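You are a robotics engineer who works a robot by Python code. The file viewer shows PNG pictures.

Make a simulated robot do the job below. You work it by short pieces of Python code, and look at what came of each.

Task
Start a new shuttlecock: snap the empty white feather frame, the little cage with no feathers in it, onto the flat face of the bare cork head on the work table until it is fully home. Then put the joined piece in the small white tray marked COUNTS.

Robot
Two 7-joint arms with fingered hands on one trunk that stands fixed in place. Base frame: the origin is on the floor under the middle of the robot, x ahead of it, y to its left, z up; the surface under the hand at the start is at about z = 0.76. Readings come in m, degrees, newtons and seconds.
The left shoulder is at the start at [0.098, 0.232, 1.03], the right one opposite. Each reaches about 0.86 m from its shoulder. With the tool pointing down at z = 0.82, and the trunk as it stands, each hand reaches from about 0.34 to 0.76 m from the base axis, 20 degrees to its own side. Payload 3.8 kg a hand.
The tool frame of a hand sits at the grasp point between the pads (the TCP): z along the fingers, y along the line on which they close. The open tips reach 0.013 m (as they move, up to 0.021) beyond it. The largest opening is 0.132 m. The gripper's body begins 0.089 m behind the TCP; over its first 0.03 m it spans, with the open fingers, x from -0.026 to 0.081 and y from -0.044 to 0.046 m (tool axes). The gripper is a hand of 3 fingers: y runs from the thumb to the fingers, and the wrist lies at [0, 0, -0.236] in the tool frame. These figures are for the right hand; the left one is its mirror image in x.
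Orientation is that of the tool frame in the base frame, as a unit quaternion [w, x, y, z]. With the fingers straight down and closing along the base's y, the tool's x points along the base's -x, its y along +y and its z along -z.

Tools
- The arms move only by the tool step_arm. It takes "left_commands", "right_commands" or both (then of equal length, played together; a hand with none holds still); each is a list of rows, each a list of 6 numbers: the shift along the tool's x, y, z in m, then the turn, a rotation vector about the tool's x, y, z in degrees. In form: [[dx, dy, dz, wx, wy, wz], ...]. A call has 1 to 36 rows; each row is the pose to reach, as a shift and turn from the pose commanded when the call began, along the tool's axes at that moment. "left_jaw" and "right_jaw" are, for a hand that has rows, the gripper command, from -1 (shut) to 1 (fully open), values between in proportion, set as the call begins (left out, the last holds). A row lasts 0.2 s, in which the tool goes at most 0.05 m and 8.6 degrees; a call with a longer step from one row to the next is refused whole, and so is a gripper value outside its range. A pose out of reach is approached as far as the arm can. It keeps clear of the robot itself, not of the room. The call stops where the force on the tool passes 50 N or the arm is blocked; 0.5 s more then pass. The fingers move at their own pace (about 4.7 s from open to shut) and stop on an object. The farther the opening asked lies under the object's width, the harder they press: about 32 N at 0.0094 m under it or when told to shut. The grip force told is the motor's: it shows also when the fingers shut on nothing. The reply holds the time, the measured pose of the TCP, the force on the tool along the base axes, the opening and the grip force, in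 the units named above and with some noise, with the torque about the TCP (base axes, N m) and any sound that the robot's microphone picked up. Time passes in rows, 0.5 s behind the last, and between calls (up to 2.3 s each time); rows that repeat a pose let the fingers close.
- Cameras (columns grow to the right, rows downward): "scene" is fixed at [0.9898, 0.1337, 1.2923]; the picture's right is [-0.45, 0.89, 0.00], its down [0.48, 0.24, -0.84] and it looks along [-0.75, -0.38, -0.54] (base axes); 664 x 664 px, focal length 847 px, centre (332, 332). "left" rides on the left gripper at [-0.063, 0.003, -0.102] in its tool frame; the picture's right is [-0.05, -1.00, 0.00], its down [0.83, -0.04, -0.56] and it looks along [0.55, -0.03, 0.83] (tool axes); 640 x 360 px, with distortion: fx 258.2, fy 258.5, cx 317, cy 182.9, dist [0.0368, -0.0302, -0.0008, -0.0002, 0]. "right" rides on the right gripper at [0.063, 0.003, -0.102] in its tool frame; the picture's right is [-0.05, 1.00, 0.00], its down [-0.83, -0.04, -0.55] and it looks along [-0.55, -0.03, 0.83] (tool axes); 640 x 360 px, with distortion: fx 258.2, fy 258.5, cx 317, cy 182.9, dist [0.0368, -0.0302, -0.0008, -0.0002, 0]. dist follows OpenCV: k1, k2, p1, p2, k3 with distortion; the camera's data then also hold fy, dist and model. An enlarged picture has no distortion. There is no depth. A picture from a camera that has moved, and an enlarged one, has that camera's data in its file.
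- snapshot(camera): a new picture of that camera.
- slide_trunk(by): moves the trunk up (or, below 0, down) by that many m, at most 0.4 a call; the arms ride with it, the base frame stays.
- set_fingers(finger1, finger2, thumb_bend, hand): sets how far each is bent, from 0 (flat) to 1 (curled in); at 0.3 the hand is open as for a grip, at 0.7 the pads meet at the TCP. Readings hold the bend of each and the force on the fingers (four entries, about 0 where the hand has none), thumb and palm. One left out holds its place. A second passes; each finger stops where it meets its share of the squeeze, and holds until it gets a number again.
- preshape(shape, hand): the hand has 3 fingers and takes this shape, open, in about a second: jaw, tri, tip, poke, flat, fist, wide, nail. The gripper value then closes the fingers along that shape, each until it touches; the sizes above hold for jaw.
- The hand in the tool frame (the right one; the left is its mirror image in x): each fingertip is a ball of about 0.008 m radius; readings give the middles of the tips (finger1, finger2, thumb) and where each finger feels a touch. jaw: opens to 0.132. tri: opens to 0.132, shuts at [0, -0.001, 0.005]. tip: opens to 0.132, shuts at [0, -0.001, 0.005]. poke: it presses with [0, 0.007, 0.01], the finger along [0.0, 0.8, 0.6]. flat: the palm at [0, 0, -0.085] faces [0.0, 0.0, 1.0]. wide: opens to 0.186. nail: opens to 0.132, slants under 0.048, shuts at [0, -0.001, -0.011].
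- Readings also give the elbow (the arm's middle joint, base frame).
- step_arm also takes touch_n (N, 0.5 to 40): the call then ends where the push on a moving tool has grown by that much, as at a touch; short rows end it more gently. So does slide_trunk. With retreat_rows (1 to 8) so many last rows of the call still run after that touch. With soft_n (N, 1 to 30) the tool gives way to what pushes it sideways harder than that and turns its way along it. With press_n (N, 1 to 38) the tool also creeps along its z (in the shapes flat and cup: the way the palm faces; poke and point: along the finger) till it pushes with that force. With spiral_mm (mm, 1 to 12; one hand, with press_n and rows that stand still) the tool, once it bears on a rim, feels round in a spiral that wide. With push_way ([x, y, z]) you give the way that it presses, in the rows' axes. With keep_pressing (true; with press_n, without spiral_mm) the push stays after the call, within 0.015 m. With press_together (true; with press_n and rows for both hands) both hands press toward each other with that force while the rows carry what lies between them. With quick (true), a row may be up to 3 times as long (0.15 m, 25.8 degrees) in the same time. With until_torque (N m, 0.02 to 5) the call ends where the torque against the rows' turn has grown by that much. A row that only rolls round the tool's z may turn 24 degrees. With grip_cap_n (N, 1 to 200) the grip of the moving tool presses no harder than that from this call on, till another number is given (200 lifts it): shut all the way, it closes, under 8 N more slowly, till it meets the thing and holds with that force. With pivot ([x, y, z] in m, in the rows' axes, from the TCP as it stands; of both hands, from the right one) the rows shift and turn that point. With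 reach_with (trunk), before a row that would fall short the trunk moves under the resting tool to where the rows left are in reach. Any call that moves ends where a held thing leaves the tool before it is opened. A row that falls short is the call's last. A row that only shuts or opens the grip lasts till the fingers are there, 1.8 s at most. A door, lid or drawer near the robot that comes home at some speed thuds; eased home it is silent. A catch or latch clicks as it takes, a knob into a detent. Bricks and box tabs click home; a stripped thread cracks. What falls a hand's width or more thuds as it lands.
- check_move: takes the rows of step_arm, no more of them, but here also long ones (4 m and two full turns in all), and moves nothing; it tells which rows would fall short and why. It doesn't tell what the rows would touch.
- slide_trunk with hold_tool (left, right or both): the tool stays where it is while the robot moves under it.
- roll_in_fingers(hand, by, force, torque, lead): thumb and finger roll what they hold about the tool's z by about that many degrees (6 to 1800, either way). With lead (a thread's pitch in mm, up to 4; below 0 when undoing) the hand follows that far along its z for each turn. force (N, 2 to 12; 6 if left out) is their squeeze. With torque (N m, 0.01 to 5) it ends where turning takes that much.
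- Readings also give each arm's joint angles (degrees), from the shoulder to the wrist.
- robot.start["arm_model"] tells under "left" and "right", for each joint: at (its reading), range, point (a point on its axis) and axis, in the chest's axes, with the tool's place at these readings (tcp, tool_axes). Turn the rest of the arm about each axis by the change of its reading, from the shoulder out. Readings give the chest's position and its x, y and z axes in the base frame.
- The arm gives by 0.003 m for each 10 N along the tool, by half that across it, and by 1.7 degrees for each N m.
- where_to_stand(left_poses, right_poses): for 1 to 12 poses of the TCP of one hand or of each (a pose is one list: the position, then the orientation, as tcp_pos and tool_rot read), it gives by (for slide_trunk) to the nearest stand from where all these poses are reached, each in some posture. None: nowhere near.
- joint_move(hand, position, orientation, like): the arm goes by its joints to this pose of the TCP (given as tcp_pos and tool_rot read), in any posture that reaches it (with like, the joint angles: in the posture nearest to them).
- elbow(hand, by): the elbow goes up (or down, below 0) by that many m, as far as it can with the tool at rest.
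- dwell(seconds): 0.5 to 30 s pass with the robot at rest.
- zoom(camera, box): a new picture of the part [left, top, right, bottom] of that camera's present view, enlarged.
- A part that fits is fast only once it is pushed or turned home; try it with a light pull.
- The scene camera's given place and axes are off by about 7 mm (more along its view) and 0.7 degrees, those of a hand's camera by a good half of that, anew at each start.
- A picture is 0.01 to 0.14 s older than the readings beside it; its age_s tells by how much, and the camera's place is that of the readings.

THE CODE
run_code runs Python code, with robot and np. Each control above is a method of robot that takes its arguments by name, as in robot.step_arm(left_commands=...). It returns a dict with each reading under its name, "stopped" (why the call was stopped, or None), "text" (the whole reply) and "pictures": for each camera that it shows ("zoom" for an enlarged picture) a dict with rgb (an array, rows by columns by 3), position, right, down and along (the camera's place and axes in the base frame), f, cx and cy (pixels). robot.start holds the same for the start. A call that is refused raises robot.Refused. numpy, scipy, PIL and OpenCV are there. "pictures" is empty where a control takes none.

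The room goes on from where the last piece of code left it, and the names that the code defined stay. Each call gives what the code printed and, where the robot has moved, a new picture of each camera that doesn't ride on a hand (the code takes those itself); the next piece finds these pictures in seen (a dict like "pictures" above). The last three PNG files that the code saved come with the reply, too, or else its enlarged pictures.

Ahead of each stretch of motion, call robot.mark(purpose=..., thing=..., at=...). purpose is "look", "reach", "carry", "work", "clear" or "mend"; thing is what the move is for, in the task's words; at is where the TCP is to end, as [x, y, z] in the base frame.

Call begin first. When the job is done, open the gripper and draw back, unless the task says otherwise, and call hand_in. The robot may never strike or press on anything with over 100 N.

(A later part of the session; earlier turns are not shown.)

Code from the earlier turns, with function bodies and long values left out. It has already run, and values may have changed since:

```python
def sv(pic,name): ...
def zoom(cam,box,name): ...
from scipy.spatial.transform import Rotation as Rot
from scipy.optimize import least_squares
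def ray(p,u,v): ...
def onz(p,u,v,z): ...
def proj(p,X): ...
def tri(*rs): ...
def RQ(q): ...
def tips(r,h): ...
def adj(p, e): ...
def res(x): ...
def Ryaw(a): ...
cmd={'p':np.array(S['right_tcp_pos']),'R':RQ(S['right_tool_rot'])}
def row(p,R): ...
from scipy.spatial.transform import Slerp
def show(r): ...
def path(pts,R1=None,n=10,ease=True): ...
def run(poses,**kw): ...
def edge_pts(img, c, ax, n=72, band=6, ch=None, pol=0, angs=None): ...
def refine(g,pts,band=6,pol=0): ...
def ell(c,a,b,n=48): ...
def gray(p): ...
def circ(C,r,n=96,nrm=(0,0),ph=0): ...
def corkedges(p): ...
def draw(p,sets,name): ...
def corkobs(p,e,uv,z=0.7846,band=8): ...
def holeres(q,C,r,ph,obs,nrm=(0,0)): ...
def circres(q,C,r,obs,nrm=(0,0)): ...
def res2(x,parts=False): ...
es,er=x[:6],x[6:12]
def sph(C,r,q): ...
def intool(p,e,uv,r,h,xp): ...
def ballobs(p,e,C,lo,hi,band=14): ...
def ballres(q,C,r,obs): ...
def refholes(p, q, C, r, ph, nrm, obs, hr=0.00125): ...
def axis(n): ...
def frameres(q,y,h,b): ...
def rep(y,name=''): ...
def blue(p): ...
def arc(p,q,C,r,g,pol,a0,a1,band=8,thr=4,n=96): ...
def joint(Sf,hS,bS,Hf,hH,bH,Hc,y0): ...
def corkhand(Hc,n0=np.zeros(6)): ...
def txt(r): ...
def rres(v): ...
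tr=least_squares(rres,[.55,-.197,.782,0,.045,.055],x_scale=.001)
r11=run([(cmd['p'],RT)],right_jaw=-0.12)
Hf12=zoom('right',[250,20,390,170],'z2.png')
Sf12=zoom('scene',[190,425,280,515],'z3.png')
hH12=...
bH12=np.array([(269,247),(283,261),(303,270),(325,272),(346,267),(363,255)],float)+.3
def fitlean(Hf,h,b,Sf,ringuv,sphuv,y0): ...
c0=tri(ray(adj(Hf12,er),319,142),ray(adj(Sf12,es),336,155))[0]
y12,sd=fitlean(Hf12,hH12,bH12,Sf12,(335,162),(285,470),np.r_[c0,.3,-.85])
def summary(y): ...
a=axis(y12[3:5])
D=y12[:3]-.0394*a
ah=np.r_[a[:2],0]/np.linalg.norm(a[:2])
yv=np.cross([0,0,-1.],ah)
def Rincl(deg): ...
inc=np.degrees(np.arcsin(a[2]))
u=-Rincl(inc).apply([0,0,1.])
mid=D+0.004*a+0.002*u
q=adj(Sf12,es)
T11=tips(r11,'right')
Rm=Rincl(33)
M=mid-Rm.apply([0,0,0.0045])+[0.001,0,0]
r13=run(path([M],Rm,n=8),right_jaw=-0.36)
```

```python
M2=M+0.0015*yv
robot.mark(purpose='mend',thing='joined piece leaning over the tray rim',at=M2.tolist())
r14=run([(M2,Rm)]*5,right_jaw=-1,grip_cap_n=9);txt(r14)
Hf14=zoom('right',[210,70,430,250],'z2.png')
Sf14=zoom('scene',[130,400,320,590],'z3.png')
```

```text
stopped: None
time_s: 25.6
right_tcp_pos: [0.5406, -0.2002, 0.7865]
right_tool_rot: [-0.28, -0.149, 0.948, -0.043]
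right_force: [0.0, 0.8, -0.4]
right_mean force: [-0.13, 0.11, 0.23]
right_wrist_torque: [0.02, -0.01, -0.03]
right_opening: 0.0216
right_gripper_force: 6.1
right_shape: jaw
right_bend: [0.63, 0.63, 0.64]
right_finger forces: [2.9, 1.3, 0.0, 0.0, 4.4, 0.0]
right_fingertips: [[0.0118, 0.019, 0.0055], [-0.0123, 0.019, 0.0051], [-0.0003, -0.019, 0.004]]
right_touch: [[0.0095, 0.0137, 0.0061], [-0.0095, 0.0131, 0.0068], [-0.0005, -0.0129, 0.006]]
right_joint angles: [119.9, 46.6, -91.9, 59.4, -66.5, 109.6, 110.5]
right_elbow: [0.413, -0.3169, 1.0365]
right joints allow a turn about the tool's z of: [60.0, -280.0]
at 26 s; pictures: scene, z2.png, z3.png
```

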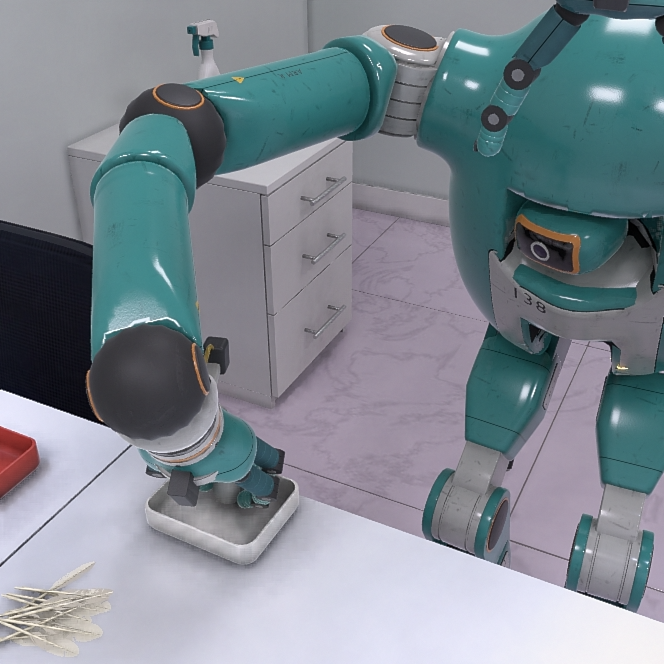

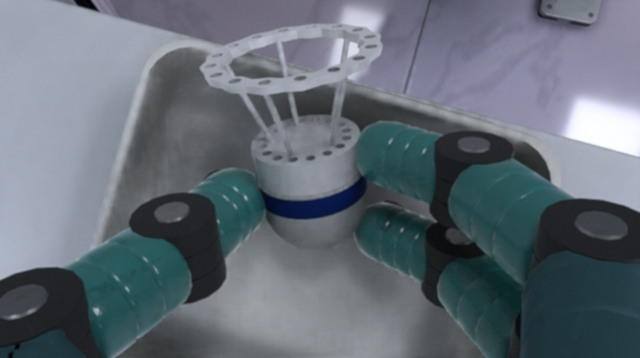

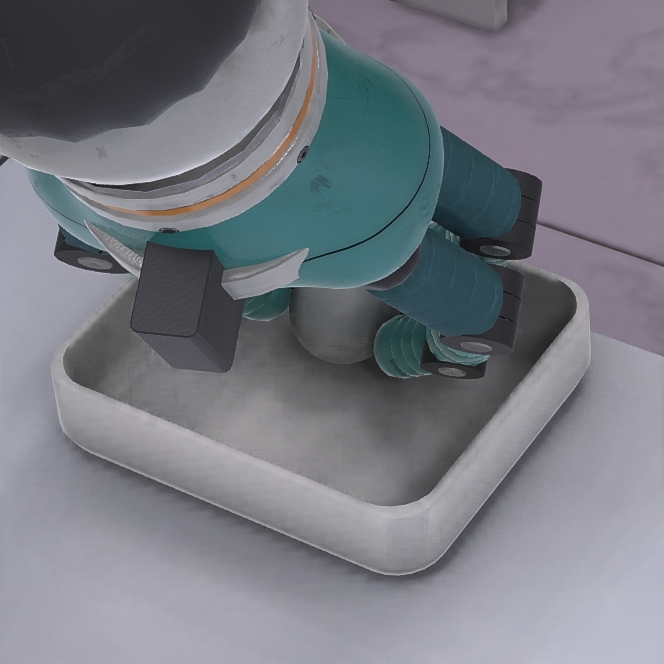

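```python
Rf=Rincl(10)
Dt=Rm.inv().apply(D-M2)
ringT=Rm.inv().apply(np.r_[circ(y12[:3],.0203,48,y12[3:5]),circ(y12[:3]-.003*a,.0195,48,y12[3:5])]-M2)
Df=np.r_[tr.x[:2]-0.0144*ah[:2],D[2]+0.003]
F=Df-Rf.apply(Dt);print(F)
ps=path([M2+[0,0,0.026],F+[0,0,0.022],F],Rf,n=10)
sr=Slerp([0,1],Rot.concatenate([Rm,Rf]))
w=np.clip((np.arange(1,11)/10-0.15)/0.85,0,1);w=w*w*(3-2*w)
ps=[(p,sr(k)) for (p,_),k in zip(ps,w)]
cl=[]
for p,R in ps:
    X=p+R.apply(ringT);cl.append(np.min(np.hypot(np.maximum(np.abs(X[:,0]-.5085)-.0015,0),np.maximum(X[:,2]-.785,0))))
print(np.array(cl)*1000);assert min(cl)>0.003
robot.mark(purpose='mend',thing='joined piece laid wholly inside the COUNTS tray',at=(F-[0,0,.003]).tolist())
r15=run(ps);txt(r15)
Hf15=zoom('right',[210,70,430,250],'z2.png')
Sf15=zoom('scene',[130,400,320,590],'z3.png')
```

```text
[ 0.5638 -0.1922  0.7899]
[ 3.9921  6.6162  9.4211 11.5557 12.0425  9.662   9.2931 10.8523 11.6789 11.8678]
stopped: None
time_s: 28.0
right_tcp_pos: [0.5651, -0.1918, 0.7882]
right_tool_rot: [-0.087, -0.157, 0.984, -0.013]
right_force: [-0.8, 0.1, 0.2]
right_wrist_torque: [-0.03, -0.02, 0.01]
right_opening: 0.0207
right_gripper_force: 8.7
right_shape: jaw
right_bend: [0.63, 0.64, 0.64]
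right_finger forces: [4.9, 3.2, 0.1, 0.1, 7.9, 0.1]
right_fingertips: [[0.0118, 0.019, 0.0055], [-0.0123, 0.019, 0.0051], [-0.0002, -0.0188, 0.0037]]
right_touch: [[0.0103, 0.0136, 0.0064], [-0.0087, 0.0134, 0.0055], [-0.0003, -0.0121, 0.0063]]
right_joint angles: [123.2, 59.4, -91.9, 82.1, -73.1, 87.8, 119.1]
right_elbow: [0.384, -0.38, 1.0696]
right joints allow a turn about the tool's z of: [50.0, -290.0]
at 28 s; pictures: scene, z2.png, z3.png
```

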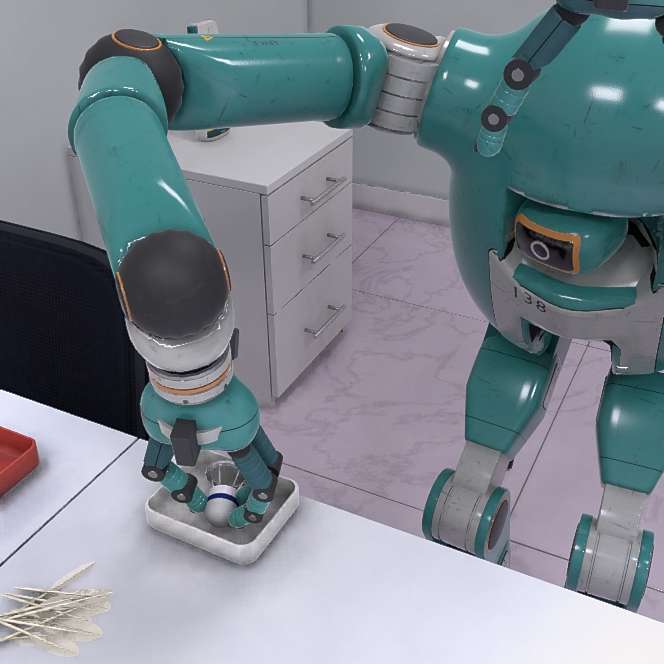

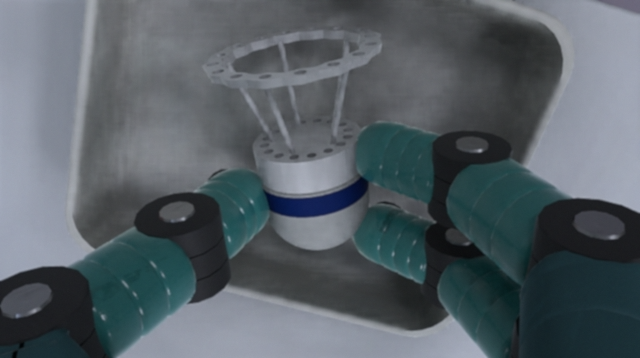

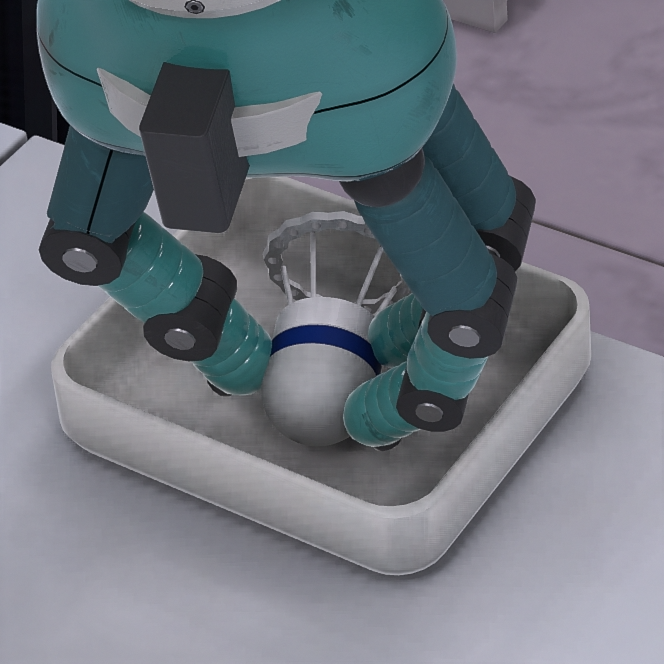

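```python
r16=run([(F-[0,0,d/1000],Rf) for d in (1,2,3,4,5,6)],touch_n=1.5);txt(r16)
cmd['p']=F-[0,0,0.003]
robot.mark(purpose='clear',thing='joined piece in the COUNTS tray',at=[0.55,-0.23,0.93])
r17=run([(cmd['p'],Rf)],right_jaw=-0.33);show(r17);print([l for l in r17['text'].split('\n') if 'heard' in l])
Hf17=zoom('right',[210,70,430,250],'z2.png')
Sf17=zoom('scene',[130,400,320,590],'z3.png')
```

```text
stopped: stopped in row 5 (right hand): the force on the tool changed by as much as was asked; the commanded pose now lies on the row's line, as far along as the tool got
time_s: 29.4
right_tcp_pos: [0.5657, -0.1929, 0.7861]
right_tool_rot: [-0.087, -0.157, 0.984, -0.013]
right_force: [0.2, -1.2, 0.5]
right_wrist_torque: [0.0, 0.01, 0.02]
right_opening: 0.0207
right_gripper_force: 8.6
right_shape: jaw
right_bend: [0.64, 0.64, 0.64]
right_finger forces: [4.8, 3.3, 0.0, 0.0, 8.4, 0.0]
right_fingertips: [[0.0118, 0.019, 0.0055], [-0.0121, 0.0183, 0.0054], [0.0005, -0.0188, 0.0032]]
right_touch: [[0.0102, 0.0124, 0.0055], [-0.0093, 0.0125, 0.0063], [-0.0003, -0.0125, 0.006]]
right_joint angles: [123.0, 59.3, -91.9, 82.1, -73.2, 87.7, 119.1]
right_elbow: [0.384, -0.38, 1.0696]
right joints allow a turn about the tool's z of: [50.0, -290.0]
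stopped in row 5 (right hand): the force on the tool changed by as much as was asked; the commanded pose now lies on the row's line, as far along as the tool got
t 30.6 stopped None
  tcp_pos [0.5656, -0.1928, 0.7857]
  tool_rot [-0.087, -0.157, 0.984, -0.013]
  force [-0.1, 0.0, -0.2]
  wrist_torque [0.0, -0.02, 0.0]
  opening 0.0444
  gripper_force 0.0
  finger forces [0.1, 0.1, 0.0, 0.1, 0.0, 0.1]
  fingertips [[0.0129, 0.0305, 0.0047], [-0.0118, 0.0302, 0.0056], [-0.0001, -0.031, 0.0042]]
  joint angles [123.0, 59.3, -91.9, 82.1, -73.2, 87.6, 119.1]
[]
at 31 s; pictures: scene, z2.png, z3.png
```

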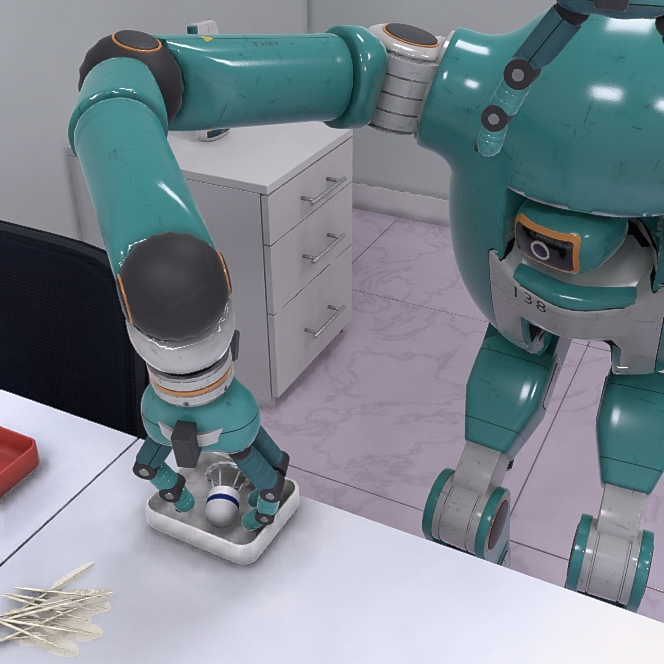

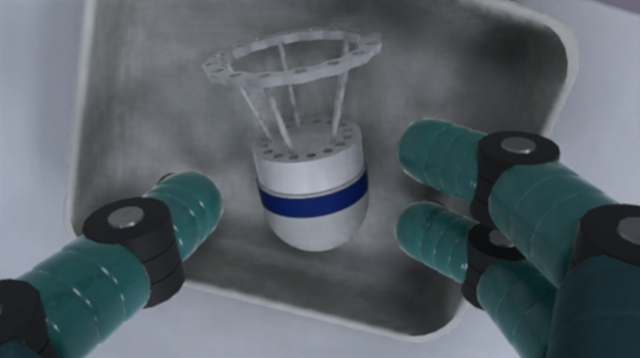

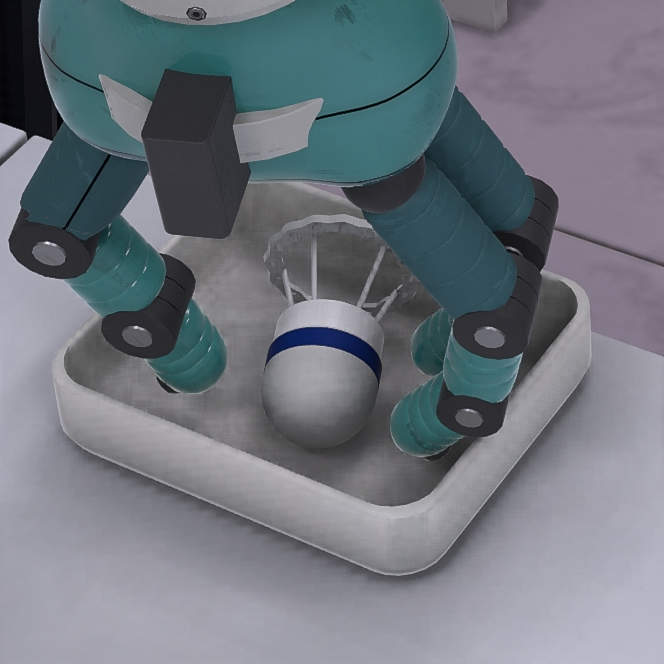

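```python
B=cmd['p'].copy()
offs=[(0,0,13),(0,0,32),(0,-2,56),(-2,-8,82),(-6,-18,106),(-10,-29,126),(-14,-39,140),(-17,-46,148),(-18,-48,150)]
robot.mark(purpose='clear',thing='joined piece in the COUNTS tray',at=(B+np.array(offs[-1])/1000).tolist())
r18=run([(B+np.array(o)/1000,Rf) for o in offs],right_jaw=0.5);txt(r18)
Sf18=zoom('scene',[130,420,320,610],'z1.png')
Hf18=zoom('right',[320,50,420,140],'z2.png')
sv(robot.snapshot(camera='right')['pictures']['right'],'r.png')
```

```text
stopped: None
time_s: 32.7
right_tcp_pos: [0.5462, -0.24, 0.938]
right_tool_rot: [-0.087, -0.157, 0.984, -0.013]
right_force: [-0.3, -0.1, 0.0]
right_wrist_torque: [-0.01, -0.02, 0.02]
right_opening: 0.0969
right_gripper_force: 0.1
right_shape: jaw
right_bend: [0.4, 0.4, 0.41]
right_finger forces: [0.1, 0.0, 0.0, 0.1, 0.1, 0.1]
right_fingertips: [[0.0115, 0.0564, 0.006], [-0.0121, 0.0576, 0.0047], [-0.0003, -0.0592, 0.004]]
right_joint angles: [134.7, 68.6, -86.5, 82.1, -67.3, 104.8, 115.6]
right_elbow: [0.349, -0.4116, 1.134]
right joints allow a turn about the tool's z of: [60.0, -290.0]
at 33 s; pictures: scene, z1.png, z2.png, r.png
```

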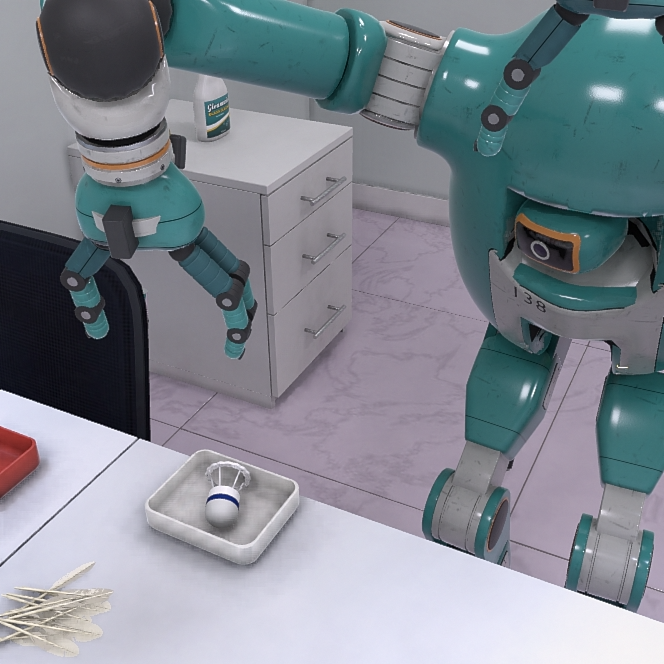

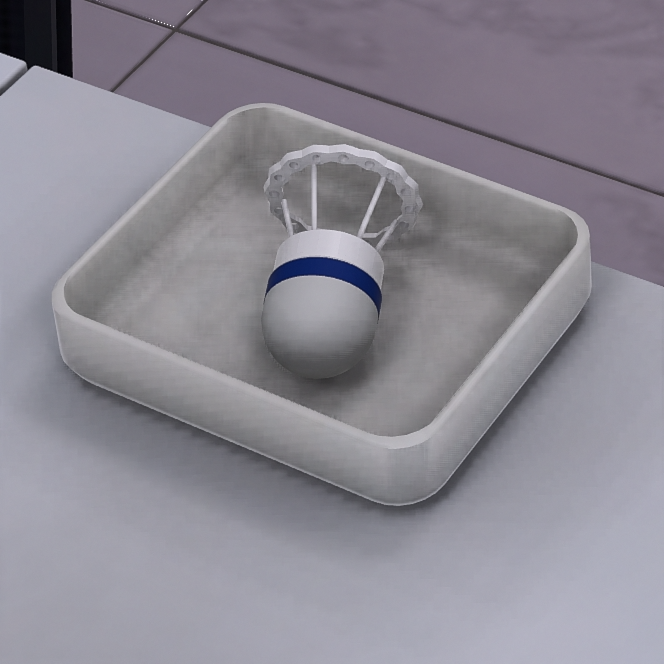

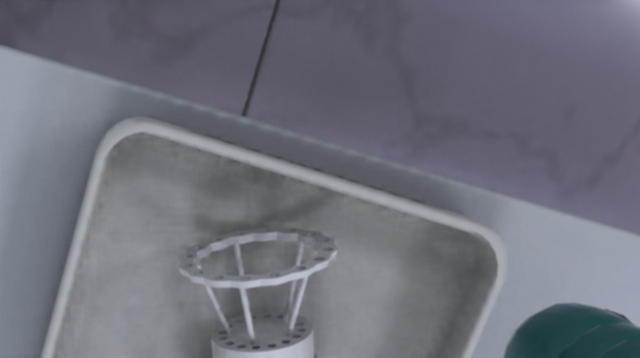

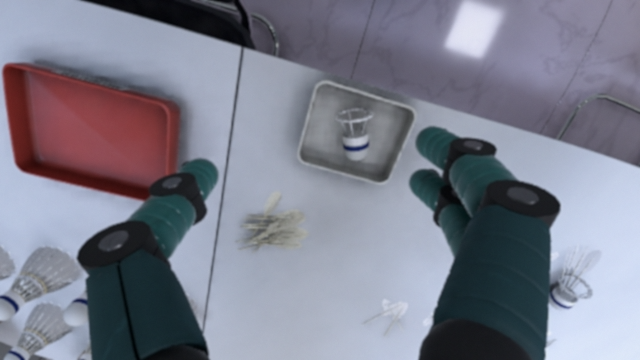

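Request:
hand_in()

```text
Handed in.
```

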